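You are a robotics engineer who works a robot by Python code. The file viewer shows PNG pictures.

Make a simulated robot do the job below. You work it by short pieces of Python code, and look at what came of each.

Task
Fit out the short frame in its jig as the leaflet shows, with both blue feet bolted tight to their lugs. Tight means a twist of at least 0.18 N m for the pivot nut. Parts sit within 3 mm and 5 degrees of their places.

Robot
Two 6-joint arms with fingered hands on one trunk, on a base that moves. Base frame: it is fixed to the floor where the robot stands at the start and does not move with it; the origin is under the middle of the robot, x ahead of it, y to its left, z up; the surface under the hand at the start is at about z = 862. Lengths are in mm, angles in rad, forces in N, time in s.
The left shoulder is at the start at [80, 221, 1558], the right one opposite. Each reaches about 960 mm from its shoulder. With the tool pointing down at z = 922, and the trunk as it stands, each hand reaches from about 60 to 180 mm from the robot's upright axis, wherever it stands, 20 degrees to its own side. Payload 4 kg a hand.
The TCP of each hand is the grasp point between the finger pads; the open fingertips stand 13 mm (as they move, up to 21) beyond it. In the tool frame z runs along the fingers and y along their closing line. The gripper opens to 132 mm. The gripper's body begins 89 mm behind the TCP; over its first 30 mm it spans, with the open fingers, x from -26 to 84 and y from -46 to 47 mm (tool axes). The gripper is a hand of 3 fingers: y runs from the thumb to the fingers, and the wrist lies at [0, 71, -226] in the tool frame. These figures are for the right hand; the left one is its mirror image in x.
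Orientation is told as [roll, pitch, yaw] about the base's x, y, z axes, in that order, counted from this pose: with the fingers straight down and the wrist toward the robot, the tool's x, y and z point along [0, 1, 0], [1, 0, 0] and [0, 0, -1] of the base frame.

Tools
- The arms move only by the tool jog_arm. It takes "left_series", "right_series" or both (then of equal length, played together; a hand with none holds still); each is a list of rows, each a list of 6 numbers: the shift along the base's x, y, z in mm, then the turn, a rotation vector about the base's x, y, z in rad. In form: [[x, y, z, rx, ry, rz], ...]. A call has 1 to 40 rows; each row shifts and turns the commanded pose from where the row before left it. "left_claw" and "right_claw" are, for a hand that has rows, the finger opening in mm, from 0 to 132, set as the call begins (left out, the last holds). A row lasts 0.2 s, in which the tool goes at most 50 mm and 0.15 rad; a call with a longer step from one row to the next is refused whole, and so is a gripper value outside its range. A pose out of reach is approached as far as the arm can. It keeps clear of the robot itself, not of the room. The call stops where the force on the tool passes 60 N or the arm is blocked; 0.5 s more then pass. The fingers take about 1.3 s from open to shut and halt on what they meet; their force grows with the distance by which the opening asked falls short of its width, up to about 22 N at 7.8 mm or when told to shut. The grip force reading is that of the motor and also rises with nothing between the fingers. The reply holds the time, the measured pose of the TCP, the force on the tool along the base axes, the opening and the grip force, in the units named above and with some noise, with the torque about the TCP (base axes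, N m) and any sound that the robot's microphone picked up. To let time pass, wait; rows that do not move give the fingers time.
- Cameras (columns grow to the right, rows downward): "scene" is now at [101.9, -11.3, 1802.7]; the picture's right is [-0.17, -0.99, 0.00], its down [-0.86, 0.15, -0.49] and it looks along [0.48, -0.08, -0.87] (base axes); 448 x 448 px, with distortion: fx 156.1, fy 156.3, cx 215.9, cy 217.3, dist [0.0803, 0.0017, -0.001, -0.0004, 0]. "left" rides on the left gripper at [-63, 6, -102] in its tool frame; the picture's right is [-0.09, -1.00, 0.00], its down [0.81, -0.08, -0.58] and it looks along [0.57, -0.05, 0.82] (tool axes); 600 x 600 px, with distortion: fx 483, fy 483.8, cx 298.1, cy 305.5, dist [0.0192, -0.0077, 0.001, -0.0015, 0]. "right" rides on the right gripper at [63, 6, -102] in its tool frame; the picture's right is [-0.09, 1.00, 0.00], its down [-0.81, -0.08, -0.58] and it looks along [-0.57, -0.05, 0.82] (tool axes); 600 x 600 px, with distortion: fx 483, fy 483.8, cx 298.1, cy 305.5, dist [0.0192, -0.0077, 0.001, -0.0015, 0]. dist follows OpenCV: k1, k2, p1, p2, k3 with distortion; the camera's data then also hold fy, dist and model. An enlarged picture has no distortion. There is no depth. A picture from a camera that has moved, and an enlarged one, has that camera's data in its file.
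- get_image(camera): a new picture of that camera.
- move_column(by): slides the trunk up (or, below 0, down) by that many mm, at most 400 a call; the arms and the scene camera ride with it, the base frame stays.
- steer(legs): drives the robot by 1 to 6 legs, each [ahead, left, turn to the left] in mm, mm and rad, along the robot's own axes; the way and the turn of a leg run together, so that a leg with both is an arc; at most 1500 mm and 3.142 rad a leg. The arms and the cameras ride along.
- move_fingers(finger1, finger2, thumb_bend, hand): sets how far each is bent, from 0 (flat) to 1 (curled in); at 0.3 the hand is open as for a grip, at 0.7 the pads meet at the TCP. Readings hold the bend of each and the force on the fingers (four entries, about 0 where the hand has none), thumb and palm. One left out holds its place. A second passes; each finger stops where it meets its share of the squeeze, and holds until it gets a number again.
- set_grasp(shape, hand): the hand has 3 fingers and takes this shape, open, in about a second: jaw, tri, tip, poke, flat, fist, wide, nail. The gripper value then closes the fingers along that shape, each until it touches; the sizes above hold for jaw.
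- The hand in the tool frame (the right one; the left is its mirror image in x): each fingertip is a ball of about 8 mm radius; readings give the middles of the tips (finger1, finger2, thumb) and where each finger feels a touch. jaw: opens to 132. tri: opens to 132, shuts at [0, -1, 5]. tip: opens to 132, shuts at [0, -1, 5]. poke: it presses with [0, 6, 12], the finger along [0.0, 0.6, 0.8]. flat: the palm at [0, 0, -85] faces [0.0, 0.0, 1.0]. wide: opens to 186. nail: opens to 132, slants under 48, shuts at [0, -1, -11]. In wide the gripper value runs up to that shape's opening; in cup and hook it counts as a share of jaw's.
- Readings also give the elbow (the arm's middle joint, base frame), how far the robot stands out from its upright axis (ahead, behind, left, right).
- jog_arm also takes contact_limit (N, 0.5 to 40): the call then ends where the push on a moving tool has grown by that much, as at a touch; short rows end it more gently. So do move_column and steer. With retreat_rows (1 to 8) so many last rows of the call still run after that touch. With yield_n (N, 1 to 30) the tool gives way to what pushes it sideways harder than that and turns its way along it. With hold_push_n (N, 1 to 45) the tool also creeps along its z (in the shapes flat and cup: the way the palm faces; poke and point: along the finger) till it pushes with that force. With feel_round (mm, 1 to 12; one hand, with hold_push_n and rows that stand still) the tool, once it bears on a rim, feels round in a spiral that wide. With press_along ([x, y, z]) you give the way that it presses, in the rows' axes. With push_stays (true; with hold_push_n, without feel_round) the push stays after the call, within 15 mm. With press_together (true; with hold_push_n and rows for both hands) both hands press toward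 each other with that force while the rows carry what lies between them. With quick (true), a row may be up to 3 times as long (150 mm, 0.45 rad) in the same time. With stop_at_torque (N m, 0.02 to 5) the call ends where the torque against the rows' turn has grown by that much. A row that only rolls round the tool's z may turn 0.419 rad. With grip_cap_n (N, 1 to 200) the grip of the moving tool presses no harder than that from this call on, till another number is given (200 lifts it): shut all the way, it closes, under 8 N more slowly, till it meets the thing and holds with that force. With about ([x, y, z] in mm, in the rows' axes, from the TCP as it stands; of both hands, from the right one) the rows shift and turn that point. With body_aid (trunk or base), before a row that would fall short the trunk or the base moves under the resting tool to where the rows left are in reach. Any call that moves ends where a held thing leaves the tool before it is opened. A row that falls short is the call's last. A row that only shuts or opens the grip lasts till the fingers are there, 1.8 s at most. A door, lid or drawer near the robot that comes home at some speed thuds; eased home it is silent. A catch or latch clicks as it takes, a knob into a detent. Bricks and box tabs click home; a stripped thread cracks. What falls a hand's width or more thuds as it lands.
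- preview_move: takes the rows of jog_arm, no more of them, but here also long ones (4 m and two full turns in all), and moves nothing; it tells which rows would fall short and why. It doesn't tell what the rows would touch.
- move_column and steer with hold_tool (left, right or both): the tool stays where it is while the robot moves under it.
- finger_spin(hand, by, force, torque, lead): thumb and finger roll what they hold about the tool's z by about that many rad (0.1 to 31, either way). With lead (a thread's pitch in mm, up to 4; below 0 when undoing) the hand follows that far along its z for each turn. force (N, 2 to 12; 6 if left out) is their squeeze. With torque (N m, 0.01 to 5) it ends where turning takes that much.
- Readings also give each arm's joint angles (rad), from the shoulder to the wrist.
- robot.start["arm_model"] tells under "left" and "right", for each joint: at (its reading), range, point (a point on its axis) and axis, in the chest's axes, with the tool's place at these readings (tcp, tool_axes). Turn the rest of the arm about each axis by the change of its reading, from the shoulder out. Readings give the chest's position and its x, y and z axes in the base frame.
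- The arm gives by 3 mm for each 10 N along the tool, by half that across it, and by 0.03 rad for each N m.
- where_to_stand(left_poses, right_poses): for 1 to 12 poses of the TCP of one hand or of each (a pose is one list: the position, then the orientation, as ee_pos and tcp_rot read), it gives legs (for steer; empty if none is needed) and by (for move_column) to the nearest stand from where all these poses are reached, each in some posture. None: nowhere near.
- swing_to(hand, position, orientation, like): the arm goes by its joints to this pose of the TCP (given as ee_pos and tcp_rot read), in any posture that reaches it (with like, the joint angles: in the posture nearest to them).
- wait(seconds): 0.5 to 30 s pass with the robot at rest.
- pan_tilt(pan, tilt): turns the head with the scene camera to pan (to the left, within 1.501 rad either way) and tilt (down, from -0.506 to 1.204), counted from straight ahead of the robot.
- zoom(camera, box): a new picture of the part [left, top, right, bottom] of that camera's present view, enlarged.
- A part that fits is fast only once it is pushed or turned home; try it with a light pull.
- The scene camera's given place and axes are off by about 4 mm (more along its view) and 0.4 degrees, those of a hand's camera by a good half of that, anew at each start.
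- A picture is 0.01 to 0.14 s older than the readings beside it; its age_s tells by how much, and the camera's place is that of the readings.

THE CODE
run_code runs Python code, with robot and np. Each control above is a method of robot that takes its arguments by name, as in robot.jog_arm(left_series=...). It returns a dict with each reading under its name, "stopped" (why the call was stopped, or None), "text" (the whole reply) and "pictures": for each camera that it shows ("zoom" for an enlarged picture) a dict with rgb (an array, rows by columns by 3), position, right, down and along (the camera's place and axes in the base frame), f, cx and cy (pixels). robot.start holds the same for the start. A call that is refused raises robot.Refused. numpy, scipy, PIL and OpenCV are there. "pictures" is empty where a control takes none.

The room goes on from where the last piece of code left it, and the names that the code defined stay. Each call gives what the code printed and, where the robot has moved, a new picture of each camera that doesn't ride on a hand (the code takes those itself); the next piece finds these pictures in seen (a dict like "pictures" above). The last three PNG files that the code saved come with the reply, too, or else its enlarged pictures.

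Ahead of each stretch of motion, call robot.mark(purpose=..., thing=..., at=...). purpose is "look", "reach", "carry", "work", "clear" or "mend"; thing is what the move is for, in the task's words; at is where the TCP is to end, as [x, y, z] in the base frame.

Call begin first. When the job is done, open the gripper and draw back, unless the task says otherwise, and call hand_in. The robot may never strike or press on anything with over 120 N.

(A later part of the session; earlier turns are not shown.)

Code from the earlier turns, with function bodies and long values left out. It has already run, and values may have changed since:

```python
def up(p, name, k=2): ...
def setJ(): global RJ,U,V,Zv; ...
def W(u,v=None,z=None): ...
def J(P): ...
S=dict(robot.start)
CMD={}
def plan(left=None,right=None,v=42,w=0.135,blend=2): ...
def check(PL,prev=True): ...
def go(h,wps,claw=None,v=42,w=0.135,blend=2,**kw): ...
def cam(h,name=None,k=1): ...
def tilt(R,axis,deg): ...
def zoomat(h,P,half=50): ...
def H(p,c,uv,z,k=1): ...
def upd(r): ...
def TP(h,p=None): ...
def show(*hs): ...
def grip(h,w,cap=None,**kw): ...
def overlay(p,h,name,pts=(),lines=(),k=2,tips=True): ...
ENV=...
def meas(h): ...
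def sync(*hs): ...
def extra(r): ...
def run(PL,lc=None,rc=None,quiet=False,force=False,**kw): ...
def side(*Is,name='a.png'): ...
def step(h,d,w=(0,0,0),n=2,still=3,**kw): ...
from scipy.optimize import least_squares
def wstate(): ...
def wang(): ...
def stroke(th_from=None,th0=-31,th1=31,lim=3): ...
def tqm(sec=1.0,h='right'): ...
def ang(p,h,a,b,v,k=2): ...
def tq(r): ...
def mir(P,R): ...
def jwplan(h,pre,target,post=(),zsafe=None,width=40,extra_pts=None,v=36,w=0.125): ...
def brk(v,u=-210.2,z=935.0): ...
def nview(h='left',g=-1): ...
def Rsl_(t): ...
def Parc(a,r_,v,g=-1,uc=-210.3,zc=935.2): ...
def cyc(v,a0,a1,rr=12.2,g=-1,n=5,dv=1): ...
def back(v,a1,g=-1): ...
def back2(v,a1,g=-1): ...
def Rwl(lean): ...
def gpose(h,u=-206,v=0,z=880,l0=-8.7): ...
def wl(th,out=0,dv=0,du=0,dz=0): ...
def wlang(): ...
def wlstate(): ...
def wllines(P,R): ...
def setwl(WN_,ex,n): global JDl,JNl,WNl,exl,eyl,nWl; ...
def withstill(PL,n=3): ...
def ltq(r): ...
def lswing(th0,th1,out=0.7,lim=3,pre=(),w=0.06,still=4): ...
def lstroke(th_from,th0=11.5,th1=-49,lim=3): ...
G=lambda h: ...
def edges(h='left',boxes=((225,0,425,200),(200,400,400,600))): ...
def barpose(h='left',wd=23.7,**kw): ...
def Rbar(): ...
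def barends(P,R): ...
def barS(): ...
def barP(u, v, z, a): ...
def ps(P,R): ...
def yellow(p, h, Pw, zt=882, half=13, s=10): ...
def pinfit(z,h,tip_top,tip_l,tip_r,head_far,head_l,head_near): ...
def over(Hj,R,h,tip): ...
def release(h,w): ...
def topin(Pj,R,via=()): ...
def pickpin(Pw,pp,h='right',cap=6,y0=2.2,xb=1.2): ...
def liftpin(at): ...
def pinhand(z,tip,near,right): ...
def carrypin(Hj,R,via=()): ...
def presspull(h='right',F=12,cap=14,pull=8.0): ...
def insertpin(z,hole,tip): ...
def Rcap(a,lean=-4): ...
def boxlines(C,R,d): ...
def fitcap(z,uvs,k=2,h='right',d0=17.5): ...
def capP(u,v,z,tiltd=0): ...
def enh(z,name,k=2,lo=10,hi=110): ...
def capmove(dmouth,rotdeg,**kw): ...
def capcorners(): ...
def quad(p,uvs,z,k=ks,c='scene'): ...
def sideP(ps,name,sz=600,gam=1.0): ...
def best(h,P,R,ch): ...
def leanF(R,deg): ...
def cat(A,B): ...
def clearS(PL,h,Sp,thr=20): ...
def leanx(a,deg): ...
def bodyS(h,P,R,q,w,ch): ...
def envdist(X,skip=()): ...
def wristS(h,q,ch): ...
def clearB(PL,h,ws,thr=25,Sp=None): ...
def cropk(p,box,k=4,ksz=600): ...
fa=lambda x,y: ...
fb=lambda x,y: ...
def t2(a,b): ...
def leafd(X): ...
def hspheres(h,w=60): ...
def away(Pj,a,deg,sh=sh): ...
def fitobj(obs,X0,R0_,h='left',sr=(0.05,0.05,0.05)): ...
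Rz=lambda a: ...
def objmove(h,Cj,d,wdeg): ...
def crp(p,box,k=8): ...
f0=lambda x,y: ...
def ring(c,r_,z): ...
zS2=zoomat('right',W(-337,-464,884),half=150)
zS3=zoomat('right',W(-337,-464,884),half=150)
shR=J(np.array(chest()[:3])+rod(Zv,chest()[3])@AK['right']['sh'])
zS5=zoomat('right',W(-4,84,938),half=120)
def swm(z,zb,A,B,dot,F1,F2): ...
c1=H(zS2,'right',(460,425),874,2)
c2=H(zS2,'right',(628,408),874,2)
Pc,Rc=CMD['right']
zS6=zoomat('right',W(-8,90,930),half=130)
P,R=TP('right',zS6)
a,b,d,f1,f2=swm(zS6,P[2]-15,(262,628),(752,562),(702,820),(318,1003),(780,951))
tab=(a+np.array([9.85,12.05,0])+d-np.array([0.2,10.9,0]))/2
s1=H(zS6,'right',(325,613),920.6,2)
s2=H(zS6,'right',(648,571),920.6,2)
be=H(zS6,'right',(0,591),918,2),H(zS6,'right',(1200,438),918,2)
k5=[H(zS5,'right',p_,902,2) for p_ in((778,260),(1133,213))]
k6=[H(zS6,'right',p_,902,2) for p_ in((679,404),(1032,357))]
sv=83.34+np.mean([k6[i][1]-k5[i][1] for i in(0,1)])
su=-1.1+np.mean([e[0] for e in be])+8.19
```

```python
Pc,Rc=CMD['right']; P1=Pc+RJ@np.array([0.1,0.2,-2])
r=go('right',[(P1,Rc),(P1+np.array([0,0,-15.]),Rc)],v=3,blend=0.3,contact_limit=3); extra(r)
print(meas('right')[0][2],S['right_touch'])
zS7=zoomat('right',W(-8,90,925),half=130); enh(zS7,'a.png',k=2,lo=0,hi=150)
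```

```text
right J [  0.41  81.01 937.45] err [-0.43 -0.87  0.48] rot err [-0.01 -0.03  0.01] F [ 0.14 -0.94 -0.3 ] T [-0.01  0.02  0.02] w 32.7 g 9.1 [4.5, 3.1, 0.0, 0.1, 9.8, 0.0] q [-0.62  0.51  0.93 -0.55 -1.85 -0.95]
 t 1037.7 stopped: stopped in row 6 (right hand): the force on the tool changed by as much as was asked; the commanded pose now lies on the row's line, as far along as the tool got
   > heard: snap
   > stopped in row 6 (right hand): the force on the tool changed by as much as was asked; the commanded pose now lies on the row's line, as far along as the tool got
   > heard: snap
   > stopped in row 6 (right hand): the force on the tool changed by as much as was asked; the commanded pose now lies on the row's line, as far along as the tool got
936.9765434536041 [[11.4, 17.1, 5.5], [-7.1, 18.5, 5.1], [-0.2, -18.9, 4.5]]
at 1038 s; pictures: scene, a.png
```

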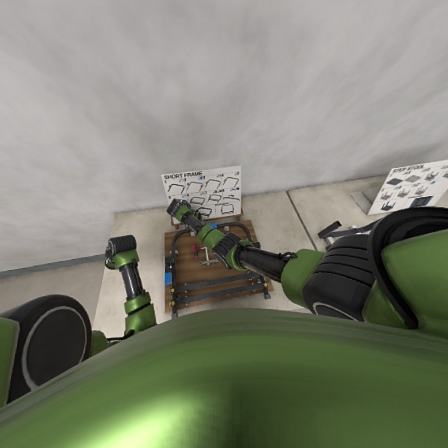

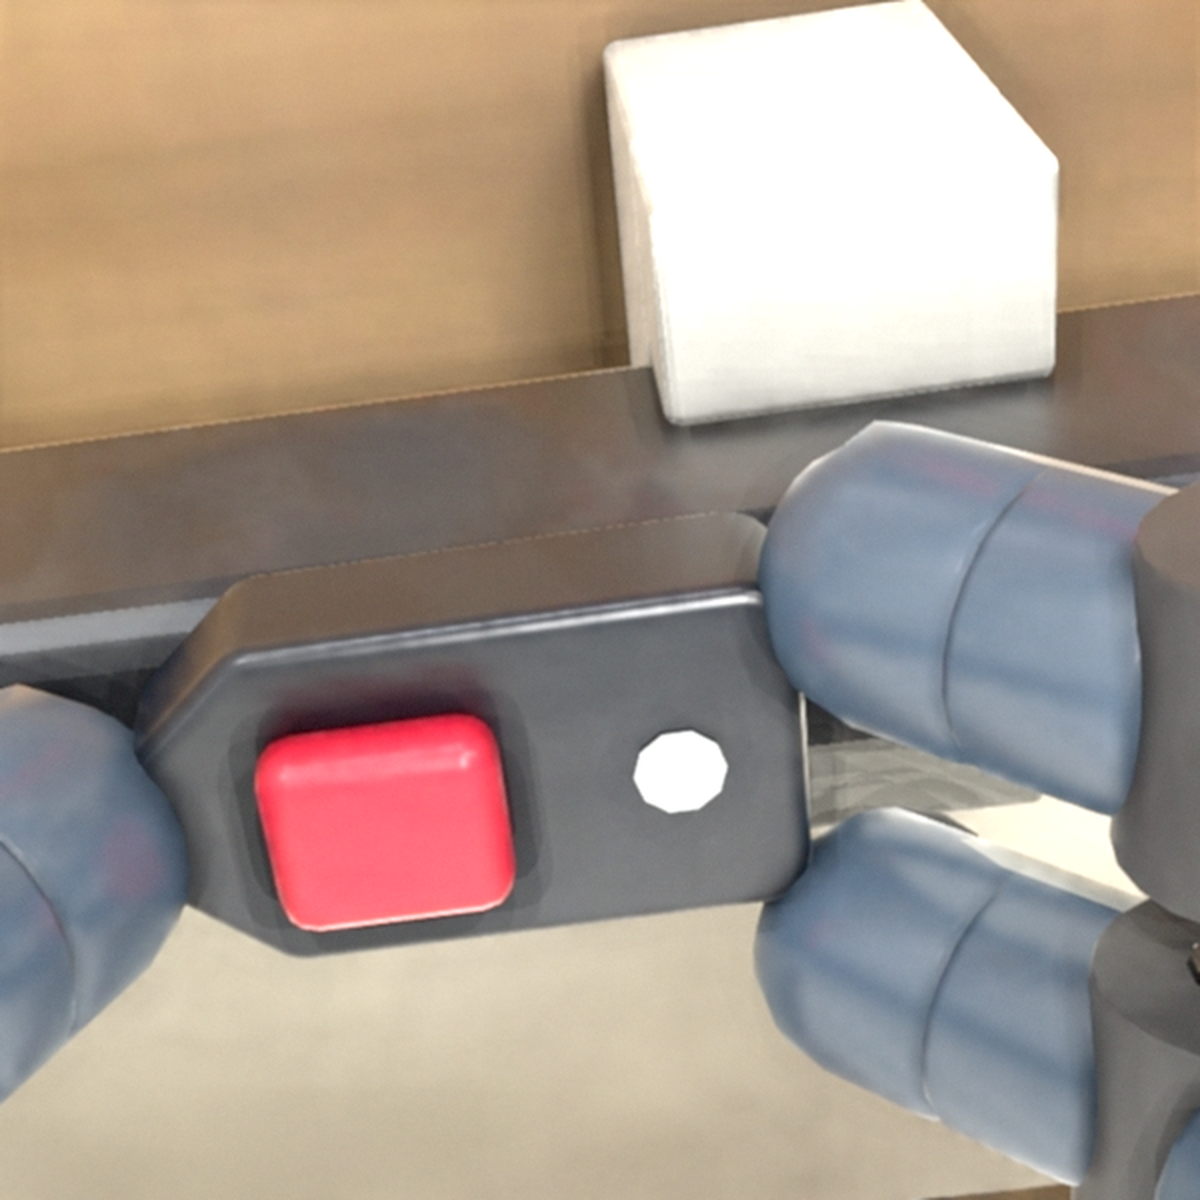

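```python
robot.mark(purpose='work',thing='press the switch home',at=[float(x) for x in W(0,81.5,935)])
r=upd(robot.jog_arm(right_series=[[0]*6]*4,hold_push_n=7,press_along=[0,0,-1],grip_cap_n=11)); sync('right'); show('right'); extra(r); z0=meas('right')[0][2]; print(S['right_touch'])
r=step('right',[0,0,6.0],n=2,still=3); print(z0,meas('right')[0][2]); extra(r)
zS8=zoomat('right',W(-8,90,925),half=130); side(zS7,zS8,name='a.png')
```

```text
right J [  0.46  82.54 934.81] err [-0.45 -0.05 -0.64] rot err [ 0.03 -0.04  0.06] F [-2.18 -1.44  8.2 ] T [-0.13  0.04 -0.09] w 32.6 g 11.2 [6.2, 3.9, 0.0, 0.1, 16.7, 0.0] q [-0.62  0.51  0.91 -0.55 -1.84 -0.95]
 t 1038.8 stopped: None
   > left_mean force: [0.29, 0.1, -0.16]
   > right_mean force: [0.35, -1.11, 6.0]
[[10.5, 18.0, 4.5], [-7.2, 19.2, 4.1], [0.3, -22.3, 8.2]]
left meanF [-0.14  0.09 -0.13] fingers [0.0, 0.0, 0.0, 0.0, 0.0, 0.0] T [0.   0.02 0.01]
right meanF [ 0.5   0.09 -3.06] fingers [5.5, 3.9, 0.0, 0.0, 9.6, 0.0] T [-0.02  0.03 -0.02]
  t 1040.1 None
   > heard: pop
935.456897798228 940.2385660821722
   > left_mean force: [-0.15, 0.06, -0.13]
   > right_mean force: [0.48, 0.18, -3.06]
   > heard: pop
at 1040 s; pictures: scene, a.png
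```

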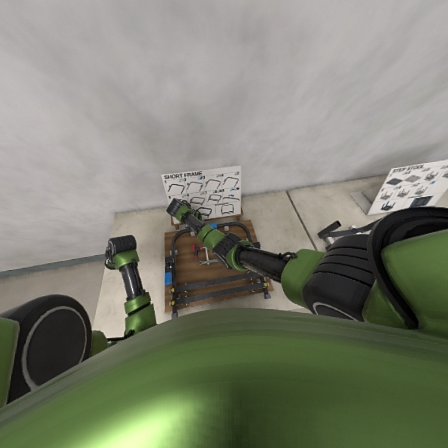

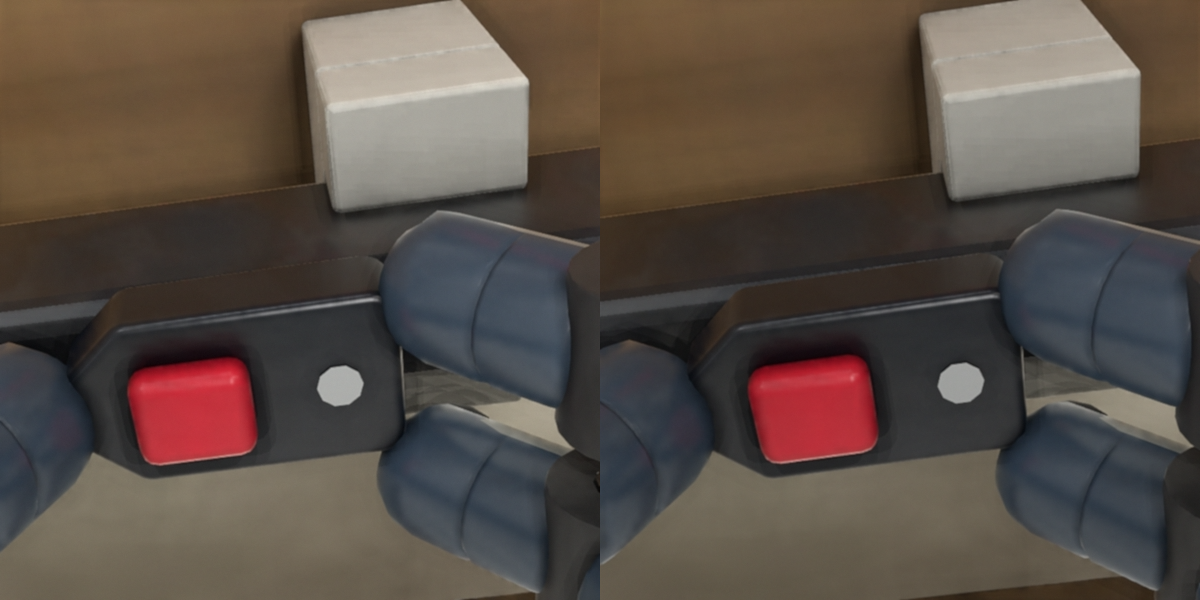

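```python
robot.mark(purpose='mend',thing='switch came free in the pull check: lift clear and press home again',at=[float(x) for x in W(0,82,935)])
Pc,Rc=CMD['right']; P_=meas('right')[0]; print(Pc[2],P_[2])
r=go('right',[(np.r_[Pc[:2],952.0],Rc)],v=5,blend=0.3); extra(r)
zS9=zoomat('right',W(-8,90,930),half=130); enh(zS9,'a.png',k=2,lo=0,hi=150)
```

```text
941.456897798228 940.2385660821722
right J [  1.01  81.91 949.79] err [ 0.11 -0.68 -2.21] rot err [0.38 0.04 0.11] F [ 0.31  1.16 -0.4 ] T [-0.01 -0.01  0.01] w 32.4 g 10.9 [5.7, 3.7, 0.0, 0.0, 9.3, 0.1] q [-0.62  0.49  0.99 -0.55 -1.89 -0.98]
 t 1041.0 stopped: None
at 1041 s; pictures: scene, a.png
```

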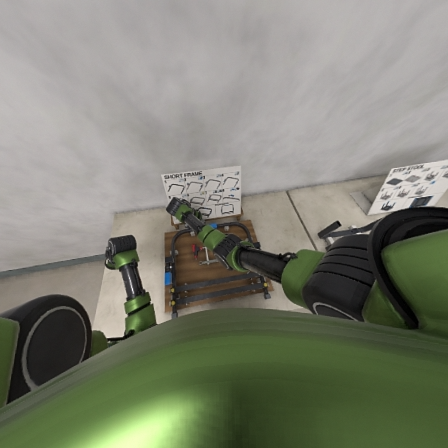

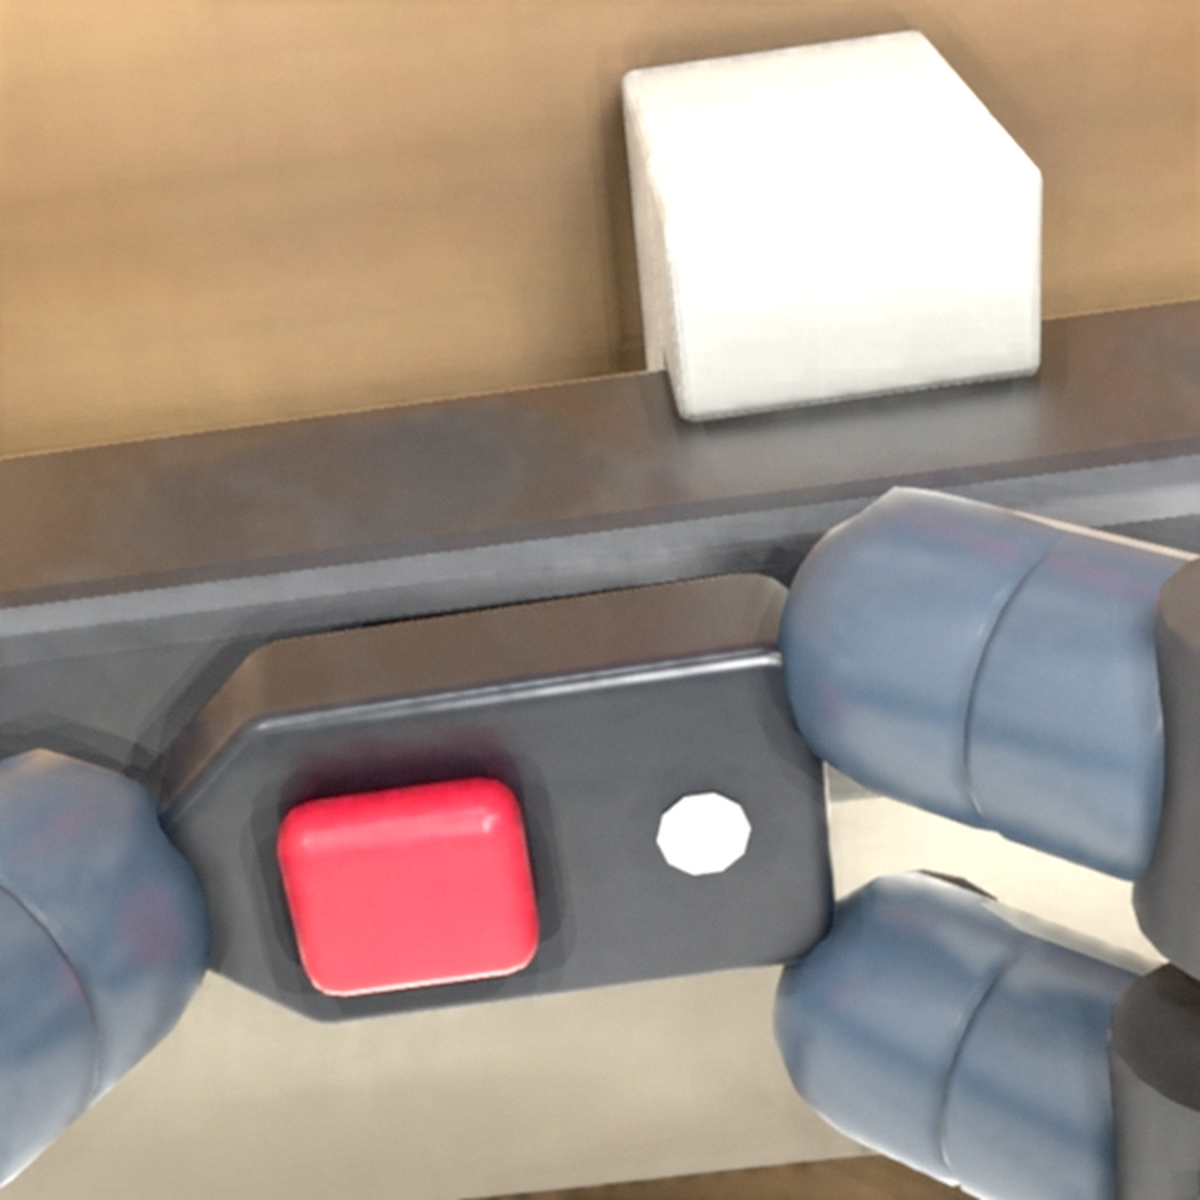

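```python
P,R=TP('right',zS9); print(J(P))
a,b,d,f1,f2=swm(zS9,P[2]-15,(259,643),(748,573),(703,833),(322,1022),(780,966))
tab=(a+np.array([9.85,12.05,0])+d-np.array([0.2,10.9,0]))/2
be=H(zS9,'right',(0,609),918,2),H(zS9,'right',(1200,454),918,2); k9=[H(zS9,'right',p_,902,2) for p_ in((686,420),(1040,374))]
sv=83.34+np.mean([k9[i][1]-k5[i][1] for i in(0,1)]); su=-1.1+np.mean([e[0] for e in be])+8.19
yaw=(np.degrees(np.arctan2(-(b-a)[0],(b-a)[1]))+np.degrees(np.arctan2(-(f2-f1)[0],(f2-f1)[1])))/2-np.degrees(np.arctan2(-(be[1]-be[0])[0],(be[1]-be[0])[1]))
print('d',su-tab[0],sv-tab[1],'yaw',yaw); assert abs(su-tab[0])<1 and abs(sv-tab[1])<1 and abs(yaw)<1.5
Pc,Rc=CMD['right']; P1=Pc+RJ@np.array([su-tab[0],sv-tab[1],-3]); R1=tilt(Rc,Zv,-yaw)
r=go('right',[(P1,R1),(P1+np.array([0,0,-18.]),R1)],v=3,blend=0.3,contact_limit=4); 
print(meas('right')[0][2],S['right_touch'],S['right_finger forces'])
zS10=zoomat('right',W(-8,90,925),half=130); side(zS7,zS10,name='a.png')
```

```text
[  1.01  81.91 949.79]
A [-9.5  70.52] B [-9.94 97.98] dot [ 0.15 93.76] F [10.13 71.1 ] [ 9.98 97.52] yaw 0.93 0.32 |A-dot| v 23.23 u 9.64
d 0.38234484516733414 0.8551768003696196 yaw 0.6388829951598023
right J [  0.62  82.79 946.63] err [-0.84 -0.34 -0.04] rot err [ 0.    0.04 -0.05] F [-0.4  -0.54  0.4 ] T [ 0.01 -0.    0.03] w 32.4 g 11.2 [5.8, 3.8, 0.0, 0.0, 10.7, 0.0] q [-0.62  0.5   0.96 -0.55 -1.88 -0.96]
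 t 1042.2 stopped: stopped in row 4 (right hand): the force on the tool changed by as much as was asked; the commanded pose now lies on the row's line, as far along as the tool got
   > stopped in row 4 (right hand): the force on the tool changed by as much as was asked; the commanded pose now lies on the row's line, as far along as the tool got
946.6644507809356 [[10.8, 17.6, 4.6], [-6.4, 19.1, 5.2], [0.1, -18.7, 4.1]] [5.8, 3.8, 0.0, 0.0, 10.7, 0.0]
at 1042 s; pictures: scene, a.png
```

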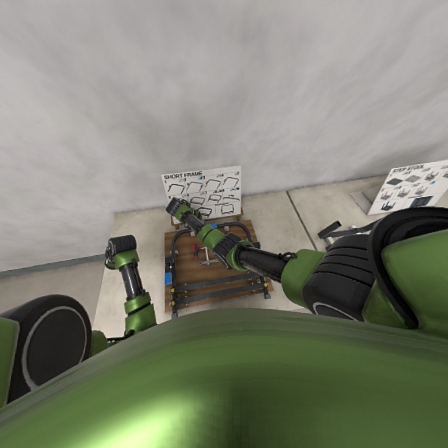

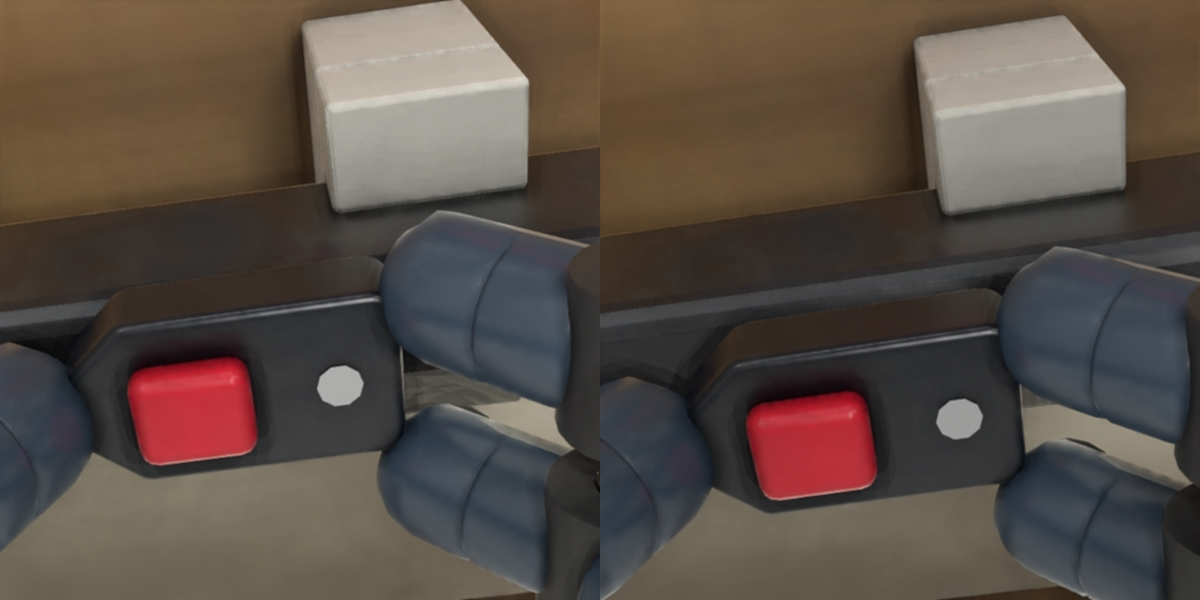

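```python
enh(zS10,'a.png',k=2,lo=0,hi=150)
def rel_(z,A,B,dot,F1,F2,be,k,dz=15):
    P,R=TP('right',z); a,b,d,f1,f2=swm(z,P[2]-dz,A,B,dot,F1,F2)
    e=[H(z,'right',p_,918+(P[2]-dz-920.6-gap),2) for p_ in be]; kk=[H(z,'right',p_,902+(P[2]-dz-920.6-gap),2) for p_ in k]
    u0=np.mean([x[0] for x in e]); v0=np.mean([x[1] for x in kk]); print('   rel A',(a[:2]-[u0,v0]).round(2),'B',(b[:2]-[u0,v0]).round(2),'dot',(d[:2]-[u0,v0]).round(2),'F',(f1[:2]-[u0,v0]).round(2),'edge yaw %.2f'%np.degrees(np.arctan2(-(e[1]-e[0])[0],(e[1]-e[0])[1])))
gap=0; rel_(zS7,(240,578),(730,512),(680,771),(298,957),(760,902),((0,624),(1200,474)),((672,424),(1054,374)))
gap=12.3; rel_(zS6,(262,628),(752,562),(702,820),(318,1003),(780,951),((0,591),(1200,438)),((679,404),(1032,357)))
```

```text
A [-10.11  69.85] B [-10.31  97.35] dot [-0.31 92.85] F [ 9.48 70.15] [ 9.43 96.78] yaw 0.42 0.11 |A-dot| v 23.00 u 9.80
   rel A [ -2.18 -37.72] B [ -2.38 -10.22] dot [  7.62 -14.72] F [ 17.4  -37.42] edge yaw -0.14
A [-10.31  70.85] B [-10.51  98.34] dot [-0.57 93.84] F [ 8.98 71.08] [ 9.14 97.66] yaw 0.42 -0.36 |A-dot| v 22.99 u 9.73
   rel A [ -2.01 -37.8 ] B [ -2.21 -10.31] dot [  7.72 -14.81] F [ 17.27 -37.57] edge yaw -0.12
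at 1042 s; pictures: a.png
```

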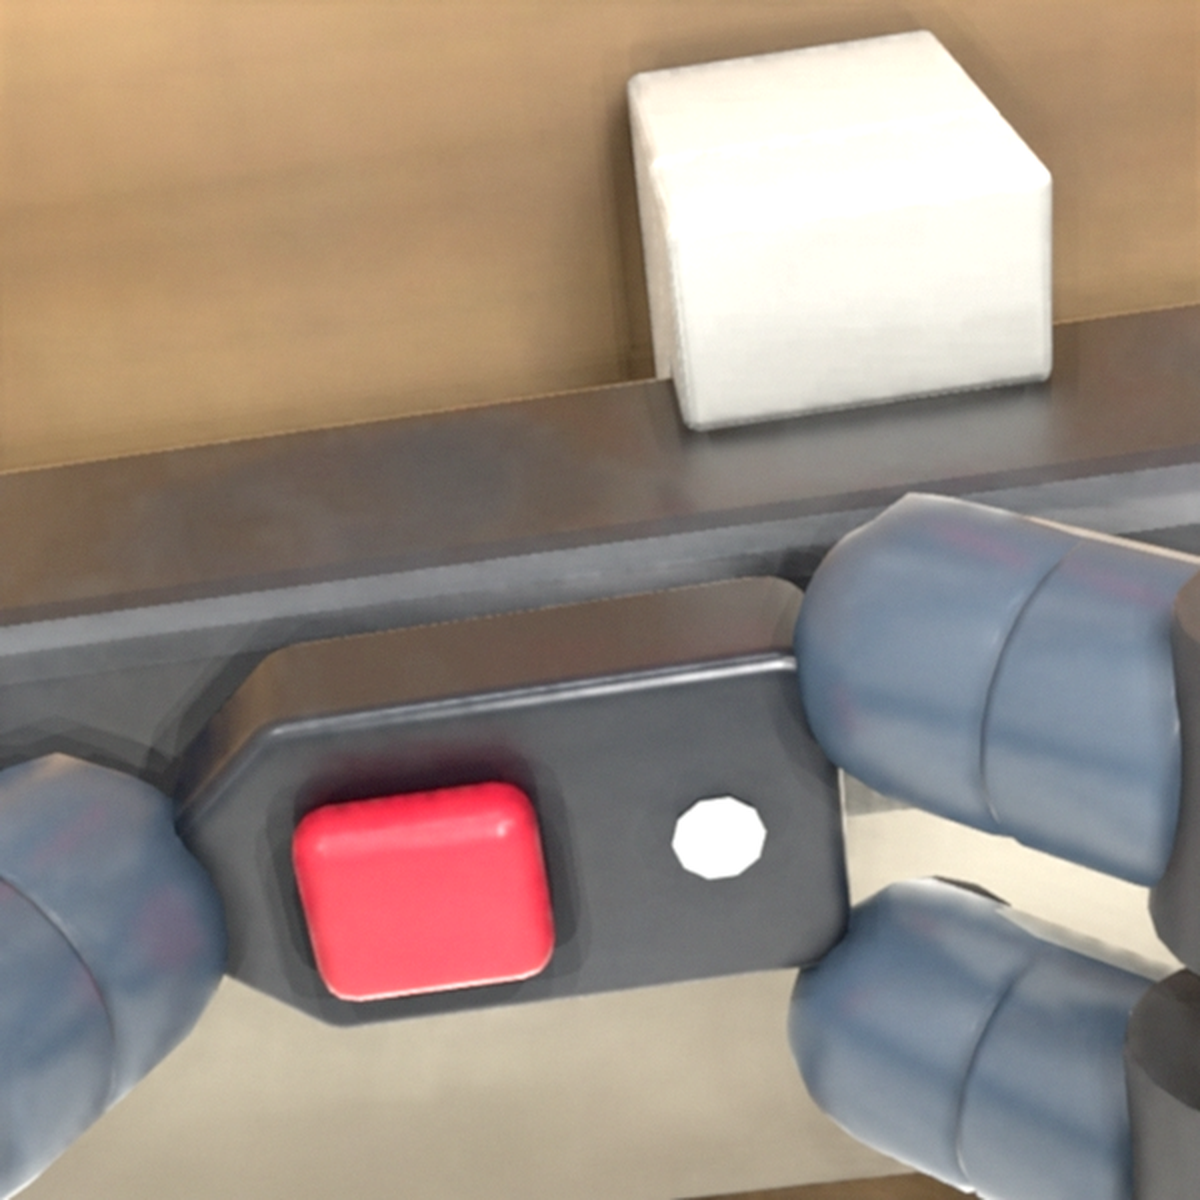

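```python
gap=9.7; rel_(zS10,(274,647),(762,576),(719,837),(340,1027),(797,969),((0,626),(1200,463)),((694,431),(1050,380)))
```

```text
A [-10.06  71.29] B [-10.31  98.71] dot [-0.19 94.5 ] F [ 9.66 71.84] [ 9.61 98.21] yaw 0.51 0.10 |A-dot| v 23.21 u 9.88
   rel A [ -1.71 -37.56] B [ -1.95 -10.14] dot [  8.17 -14.35] F [ 18.02 -37.01] edge yaw -0.17
at 1042 s; pictures: none, as the robot has not moved
```

```python
r=step('right',[-0.55,-0.2,0],n=2,still=8,hold_push_n=4,press_along=[0,0,-1]); show('right'); print(meas('right')[0][2],S['right_touch'],S['right_finger forces'])
zS11=zoomat('right',W(-8,90,925),half=130); side(zS7,zS11,name='a.png')
```

```text
left meanF [-0.23  0.13 -0.08] fingers [0.0, 0.0, 0.0, 0.0, 0.0, 0.0] T [ 0.01 -0.01 -0.01]
right meanF [ 0.87 -0.71  1.13] fingers [5.9, 4.4, 0.0, 0.0, 17.0, 0.1] T [-0.11  0.01 -0.06]
  t 1044.4 None
   > heard: snap
right J [  0.55  82.69 936.62] err [-0.15 -0.27  0.01] rot err [ 0.    0.   -0.01] F [ 0.91 -1.18  3.9 ] T [-0.11  0.01 -0.06] w 32.5 g 11.4 [5.9, 4.4, 0.0, 0.0, 17.0, 0.1] q [-0.62  0.51  0.91 -0.54 -1.85 -0.94]
 t 1044.4 stopped: None
936.610995136602 [[10.9, 18.2, 5.6], [-7.4, 19.6, 4.5], [0.1, -21.0, 6.5]] [5.9, 4.4, 0.0, 0.0, 17.0, 0.1]
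at 1044 s; pictures: scene, a.png
```

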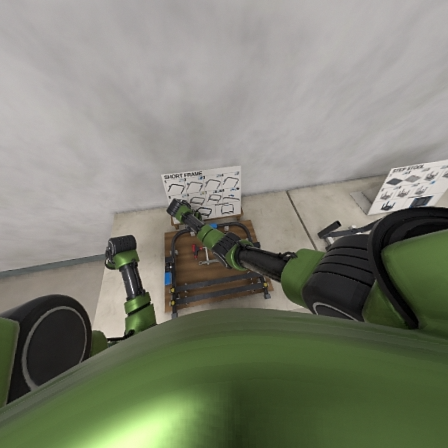

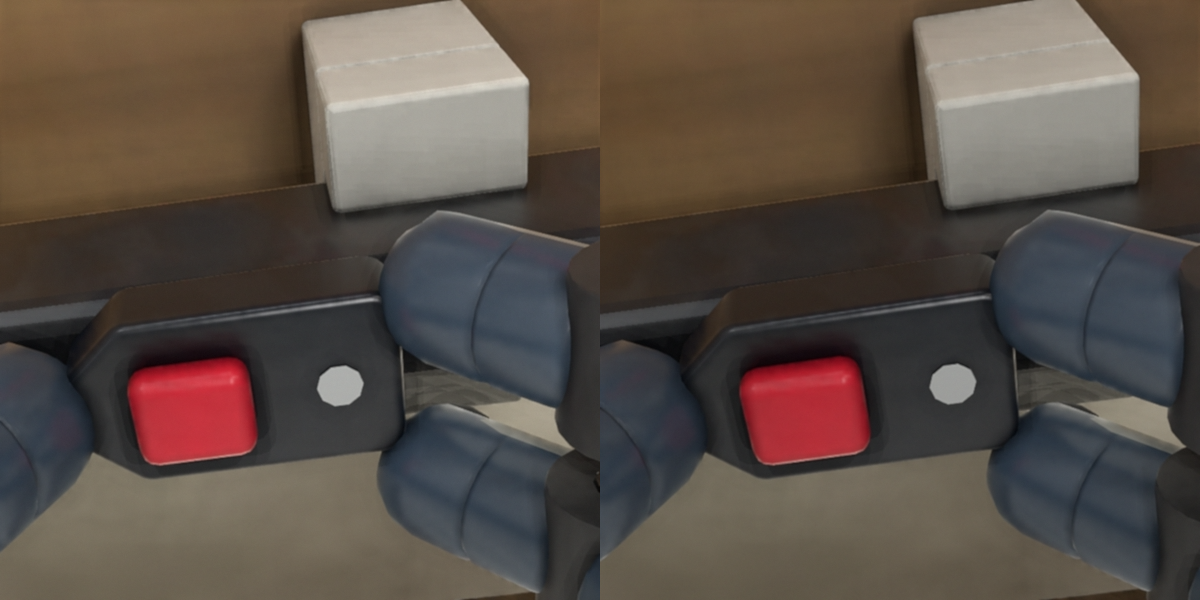

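```python
r=upd(robot.jog_arm(right_series=[[0]*6]*5,hold_push_n=10,press_along=[0,0,-1])); sync('right'); show('right'); extra(r); z0=meas('right')[0][2]
r=step('right',[0,0,5.0],n=2,still=3); extra(r); Fz=r['right_mean force'][2]; print(z0,meas('right')[0][2],Fz)
if 'pop' not in r['text'] and Fz>-2.5:
    dz=float(np.clip((Fz+3.3)/1.9,0.3,3.0)); r=step('right',[0,0,dz],n=1,still=4); extra(r); print(dz,meas('right')[0][2])
zS12=zoomat('right',W(-8,90,925),half=130); side(zS11,zS12,name='a.png')
```

```text
right J [  0.95  83.14 935.94] err [-0.02 -0.14 -0.13] rot err [ 0.    0.02 -0.  ] F [ 1.48 -3.71 10.8 ] T [-0.25  0.04  0.  ] w 33.3 g 11.6 [5.5, 4.0, 0.0, 0.0, 23.1, 0.0] q [-0.62  0.52  0.9  -0.55 -1.84 -0.94]
 t 1045.8 stopped: None
   > left_mean force: [0.0, -0.06, -0.17]
   > right_mean force: [1.57, -1.8, 8.47]
left meanF [-0.17  0.04 -0.33] fingers [0.0, 0.0, 0.0, 0.0, 0.0, 0.0] T [ 0.03 -0.01  0.02]
right meanF [ 2.34 -0.92  0.  ] fingers [5.8, 4.3, 0.0, 0.0, 12.9, 0.0] T [-0.07  0.   -0.03]
  t 1046.9 None
   > left_mean force: [-0.17, 0.01, -0.33]
   > right_mean force: [2.46, -0.5, 0.0]
936.0675855442541 936.2944713566787 0.0
left meanF [-0.14  0.09 -0.22] fingers [0.0, 0.1, 0.0, 0.1, 0.0, 0.0] T [-0.04 -0.    0.04]
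right meanF [ 3.6  -0.65 -4.75] fingers [5.4, 4.5, 0.0, 0.0, 9.4, 0.0] T [-0.01 -0.04 -0.01]
  t 1048.0 None
   > left_mean force: [-0.15, 0.06, -0.22]
   > right_mean force: [3.66, -0.01, -4.75]
1.736842105263158 936.6815236344173
at 1048 s; pictures: scene, a.png
```

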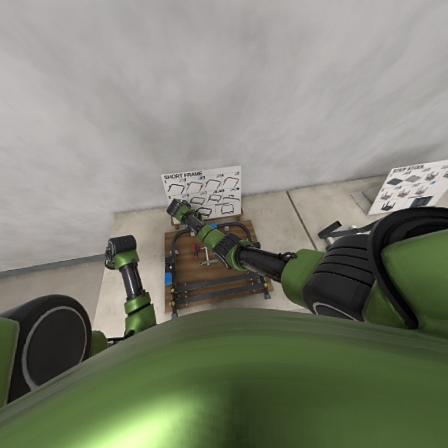

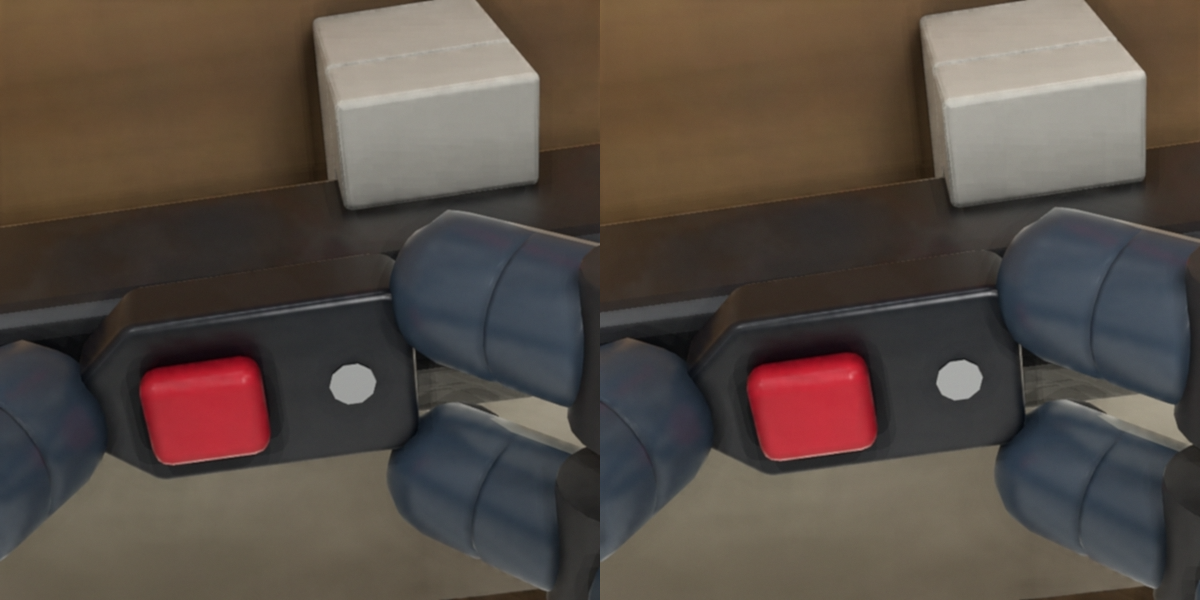

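```python
robot.mark(purpose='clear',thing='switch',at=[float(x) for x in W(-3,80,975)])
r=release('right',38.5); extra(r); show('right')
ENV['switch']=[(-11,9),(65,102),(920,937)]
Pc,Rc=CMD['right']; RP=Rcap(80,-1.5); B1=np.array([-336.8,-421.8]); B2=np.array([-336.8,-376.8])
def over_(B,R,z,y0=2.2): 
    P=W(B[0],B[1],z)-R@np.array([0,y0,4.6]); P[2]=z; return P
wps=[(Pc+np.array([0,0,30.]),Rc),away((-25,-20,990),90,10,shR),away((-60,-230,1005),88,12,shR),away((-150,-420,990),84,6,shR),(W(-290,-440,945),RP),(over_(B1,RP,912),RP)]
PL=plan(right=wps,v=44,w=0.12,blend=2); check(PL); clearB(PL,'right',38,thr=35)
```

```text
> left_mean force: [-0.09, -0.12, -0.03]
   > right_mean force: [1.0, 0.16, -0.13]
right J [ -0.86  82.95 936.95] err [-0.72 -0.27 -0.03] rot err [-0.03 -0.02 -0.04] F [-0.01  0.51  0.5 ] T [ 0.01  0.03 -0.02] w 36.7 g 0.0 [0.0, 0.0, 0.0, 0.0, 0.4, 0.0] q [-0.62  0.51  0.92 -0.54 -1.85 -0.95]
 t 1049.8 stopped: None
right 20 rows; end q [ 1.01 -0.4   1.91 -0.51 -1.03 -2.25] min margin 0.08@2 max err 0.000 dq 0.23
every row is in reach
right fingertips at the last pose, as now bent (base frame): [[614.0, -572.0, 909.0], [638.0, -573.0, 909.0], [626.0, -626.0, 909.0]]
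right near: {'bow': (1, 0), 'tray': (9, 20), 'shelf': (19, 0), 'leaflet': (18, 0), 'bluegrip': (4, 0), 'switch': (0, 0)}
at 1050 s; pictures: scene
```

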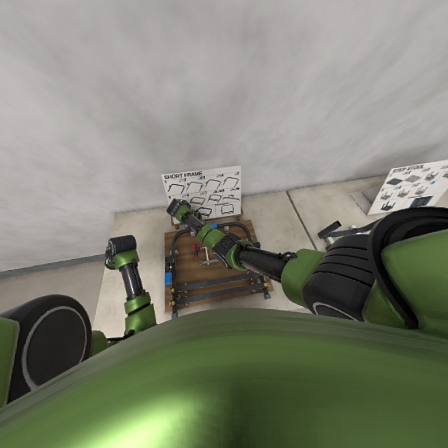

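```python
def liftthen(h,dz,n,wps,**kw):
    Pc,Rc=CMD[h]; A=plan(**{h:[(Pc+np.array([0,0,dz]),Rc)]},v=dz/n+1e-3,blend=0.05)
    CMD[h]=(Pc+np.array([0,0,dz]),Rc)
    try: B=plan(**{h:wps},**kw)
    finally: CMD[h]=(Pc,Rc)
    return cat(A,B)
PL=liftthen('right',26,2,wps[1:],v=44,w=0.12,blend=2); check(PL); clearB(PL,'right',38,thr=35)
robot.mark(purpose='reach',thing='first grey bumper',at=[float(x) for x in over_(B1,RP,888)])
r=run(PL)
zU=zoomat('right',W(B1[0],B1[1],882),half=130); overlay(zU,'right','a.png',k=2)
up(zoomat('scene',W(-1,80,925),half=19),'b.png',2)
```

```text
right 21 rows; end q [ 1.01 -0.4   1.91 -0.51 -1.03 -2.25] min margin 0.08@3 max err 0.000 dq 0.21
every row is in reach
right fingertips at the last pose, as now bent (base frame): [[614.0, -572.0, 910.0], [638.0, -573.0, 910.0], [625.0, -626.0, 909.0]]
right near: {'bow': (1, 0), 'tray': (9, 21), 'shelf': (19, 0), 'leaflet': (18, 0), 'bluegrip': (4, 0), 'switch': (0, 0)}
right J [-338.07 -424.09  913.85] err [-0.86 -0.01  1.85] rot err [ 0.01 -0.28 -0.41] F [-0.49  0.7  -0.6 ] T [0.02 0.03 0.  ] w 37.7 g 0.1 [0.1, 0.0, 0.0, 0.0, 0.1, 0.0] q [ 1.01 -0.41  1.92 -0.5  -1.03 -2.24]
 t 1054.4 stopped: None
at 1054 s; pictures: scene, a.png, b.png
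```

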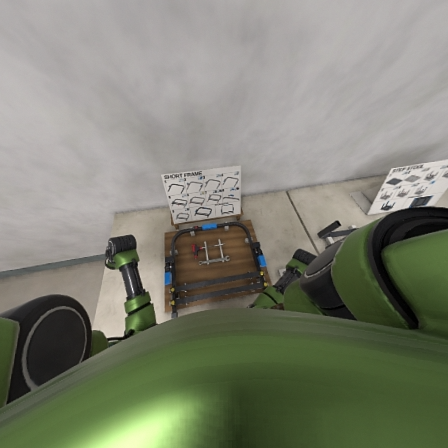

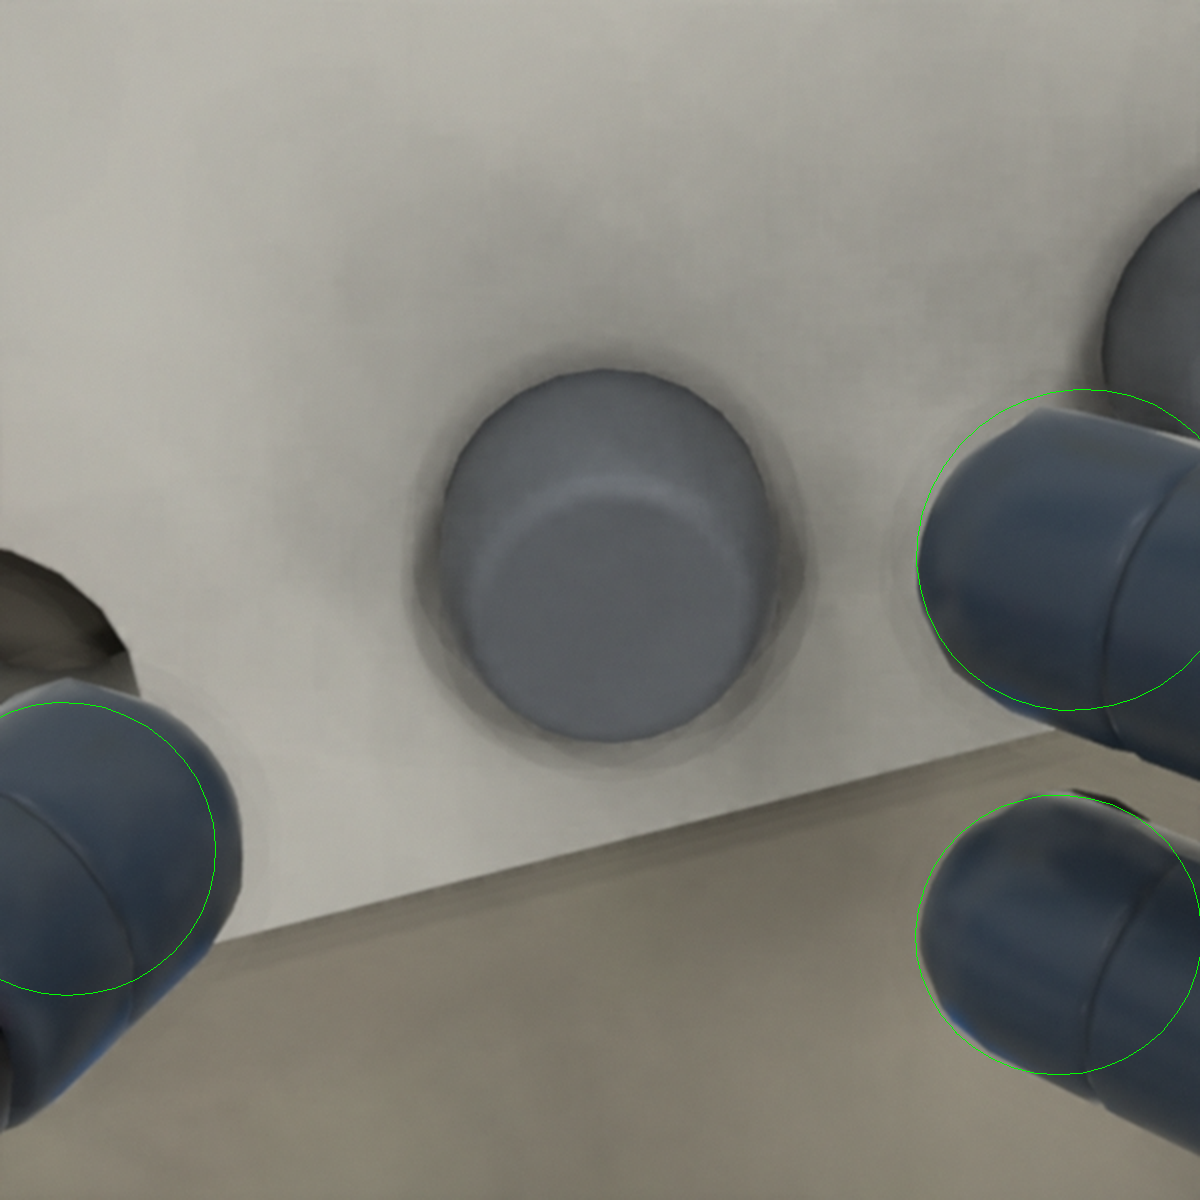

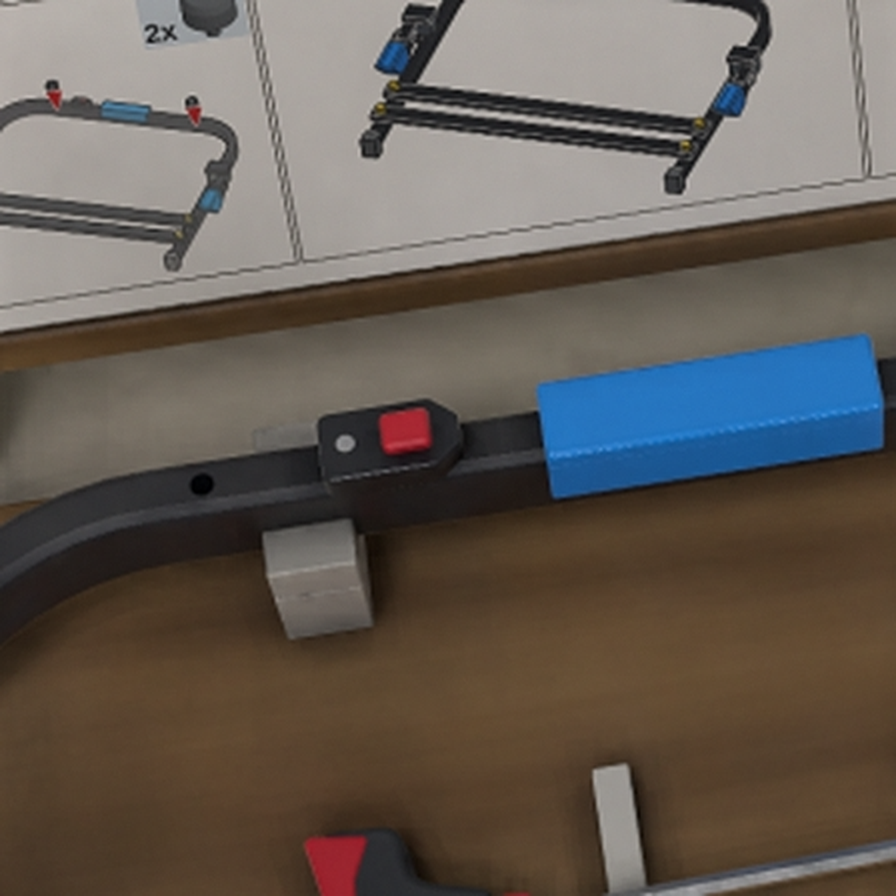

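```python
def circfit(z,uvs,zz,k=2,h='right'):
    Y=np.array([H(z,h,p_,zz,k) for p_ in uvs])[:,:2]
    s=least_squares(lambda x:np.linalg.norm(Y-x[:2],axis=1)-x[2],[*Y.mean(0),10]); s2=least_squares(lambda x:np.linalg.norm(Y-x,axis=1)-11.0,s.x[:2])
    print('  circle',s.x.round(2),'r=11:',s2.x.round(2),'res',np.abs(s.fun).max().round(2)); return s2.x,s.x
c1,_=circfit(zU,[(440,535),(462,455),(530,388),(607,369),(690,390),(755,458),(778,540)],874)
for zt in (885,886,887): circfit(zU,[(472,600),(510,530),(605,487),(705,520),(752,600),(700,712),(608,743),(515,715)],zt)
def pickb(c,z,h='right',cap=8,xb=0.5):
    P,R=TP(h,z); Pc,Rc=CMD[h]; d=W(c[0],c[1],0)-(P+R@np.array([-xb,2.2,4.6])); d[2]=0; print('shift',(d@RJ).round(2)); assert np.linalg.norm(d)<5
    P1=Pc+d; z0=Pc[2]-P[2]
    r=go(h,[(np.r_[P1[:2],902],Rc),(np.r_[P1[:2],896],Rc),(np.r_[P1[:2],882],Rc)],claw=29,v=5,blend=0.5,contact_limit=2.0,quiet=True)
    z_=meas(h)[0][2]; print('stop z',z_,J(meas(h)[0]),S[h+'_finger forces']); assert r['stopped'] and z_<891
    r=grip(h,0,cap=cap); print(S[h+'_touch']); sync(h)
pickb(c1,zU)
zU2=zoomat('right',W(B1[0],B1[1],882),half=130); up(zU2,'a.png',2)
```

```text
circle [-336.86 -420.81   11.35] r=11: [-337.26 -420.68] res 0.28
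  circle [-335.98 -421.32    8.99] r=11: [-335.78 -421.29] res 0.16
  circle [-336.47 -421.23    8.92] r=11: [-336.26 -421.19] res 0.16
  circle [-336.96 -421.14    8.85] r=11: [-336.74 -421.1 ] res 0.16
shift [-0.13  1.21  0.  ]
stop z 890.192380849755 [-338.39 -423.45  890.19] [0.0, 0.0, 0.0, 0.0, 0.9, 0.0]
right J [-338.15 -423.09  889.33] err [ 0.24  0.36 -0.87] rot err [ 0.16 -0.09  0.04] F [-0.25 -0.87 -0.1 ] T [0.04 0.03 0.  ] w 14.4 g 8.1 [3.1, 3.5, 0.0, 0.0, 7.7, 0.1] q [ 1.01 -0.4   1.84 -0.53 -0.98 -2.2 ]
 t 1057.6 stopped: None
   > left_mean force: [-0.08, -0.32, 0.0]
   > right_mean force: [0.01, -0.38, 0.25]
   tips [[12.0, 14.6, 5.5], [-11.8, 14.4, 5.0], [0.8, -14.7, 3.9]]
[[8.1, 10.8, 5.6], [-8.0, 10.0, 6.0], [0.3, -8.4, 5.2]]
at 1058 s; pictures: scene, a.png
```

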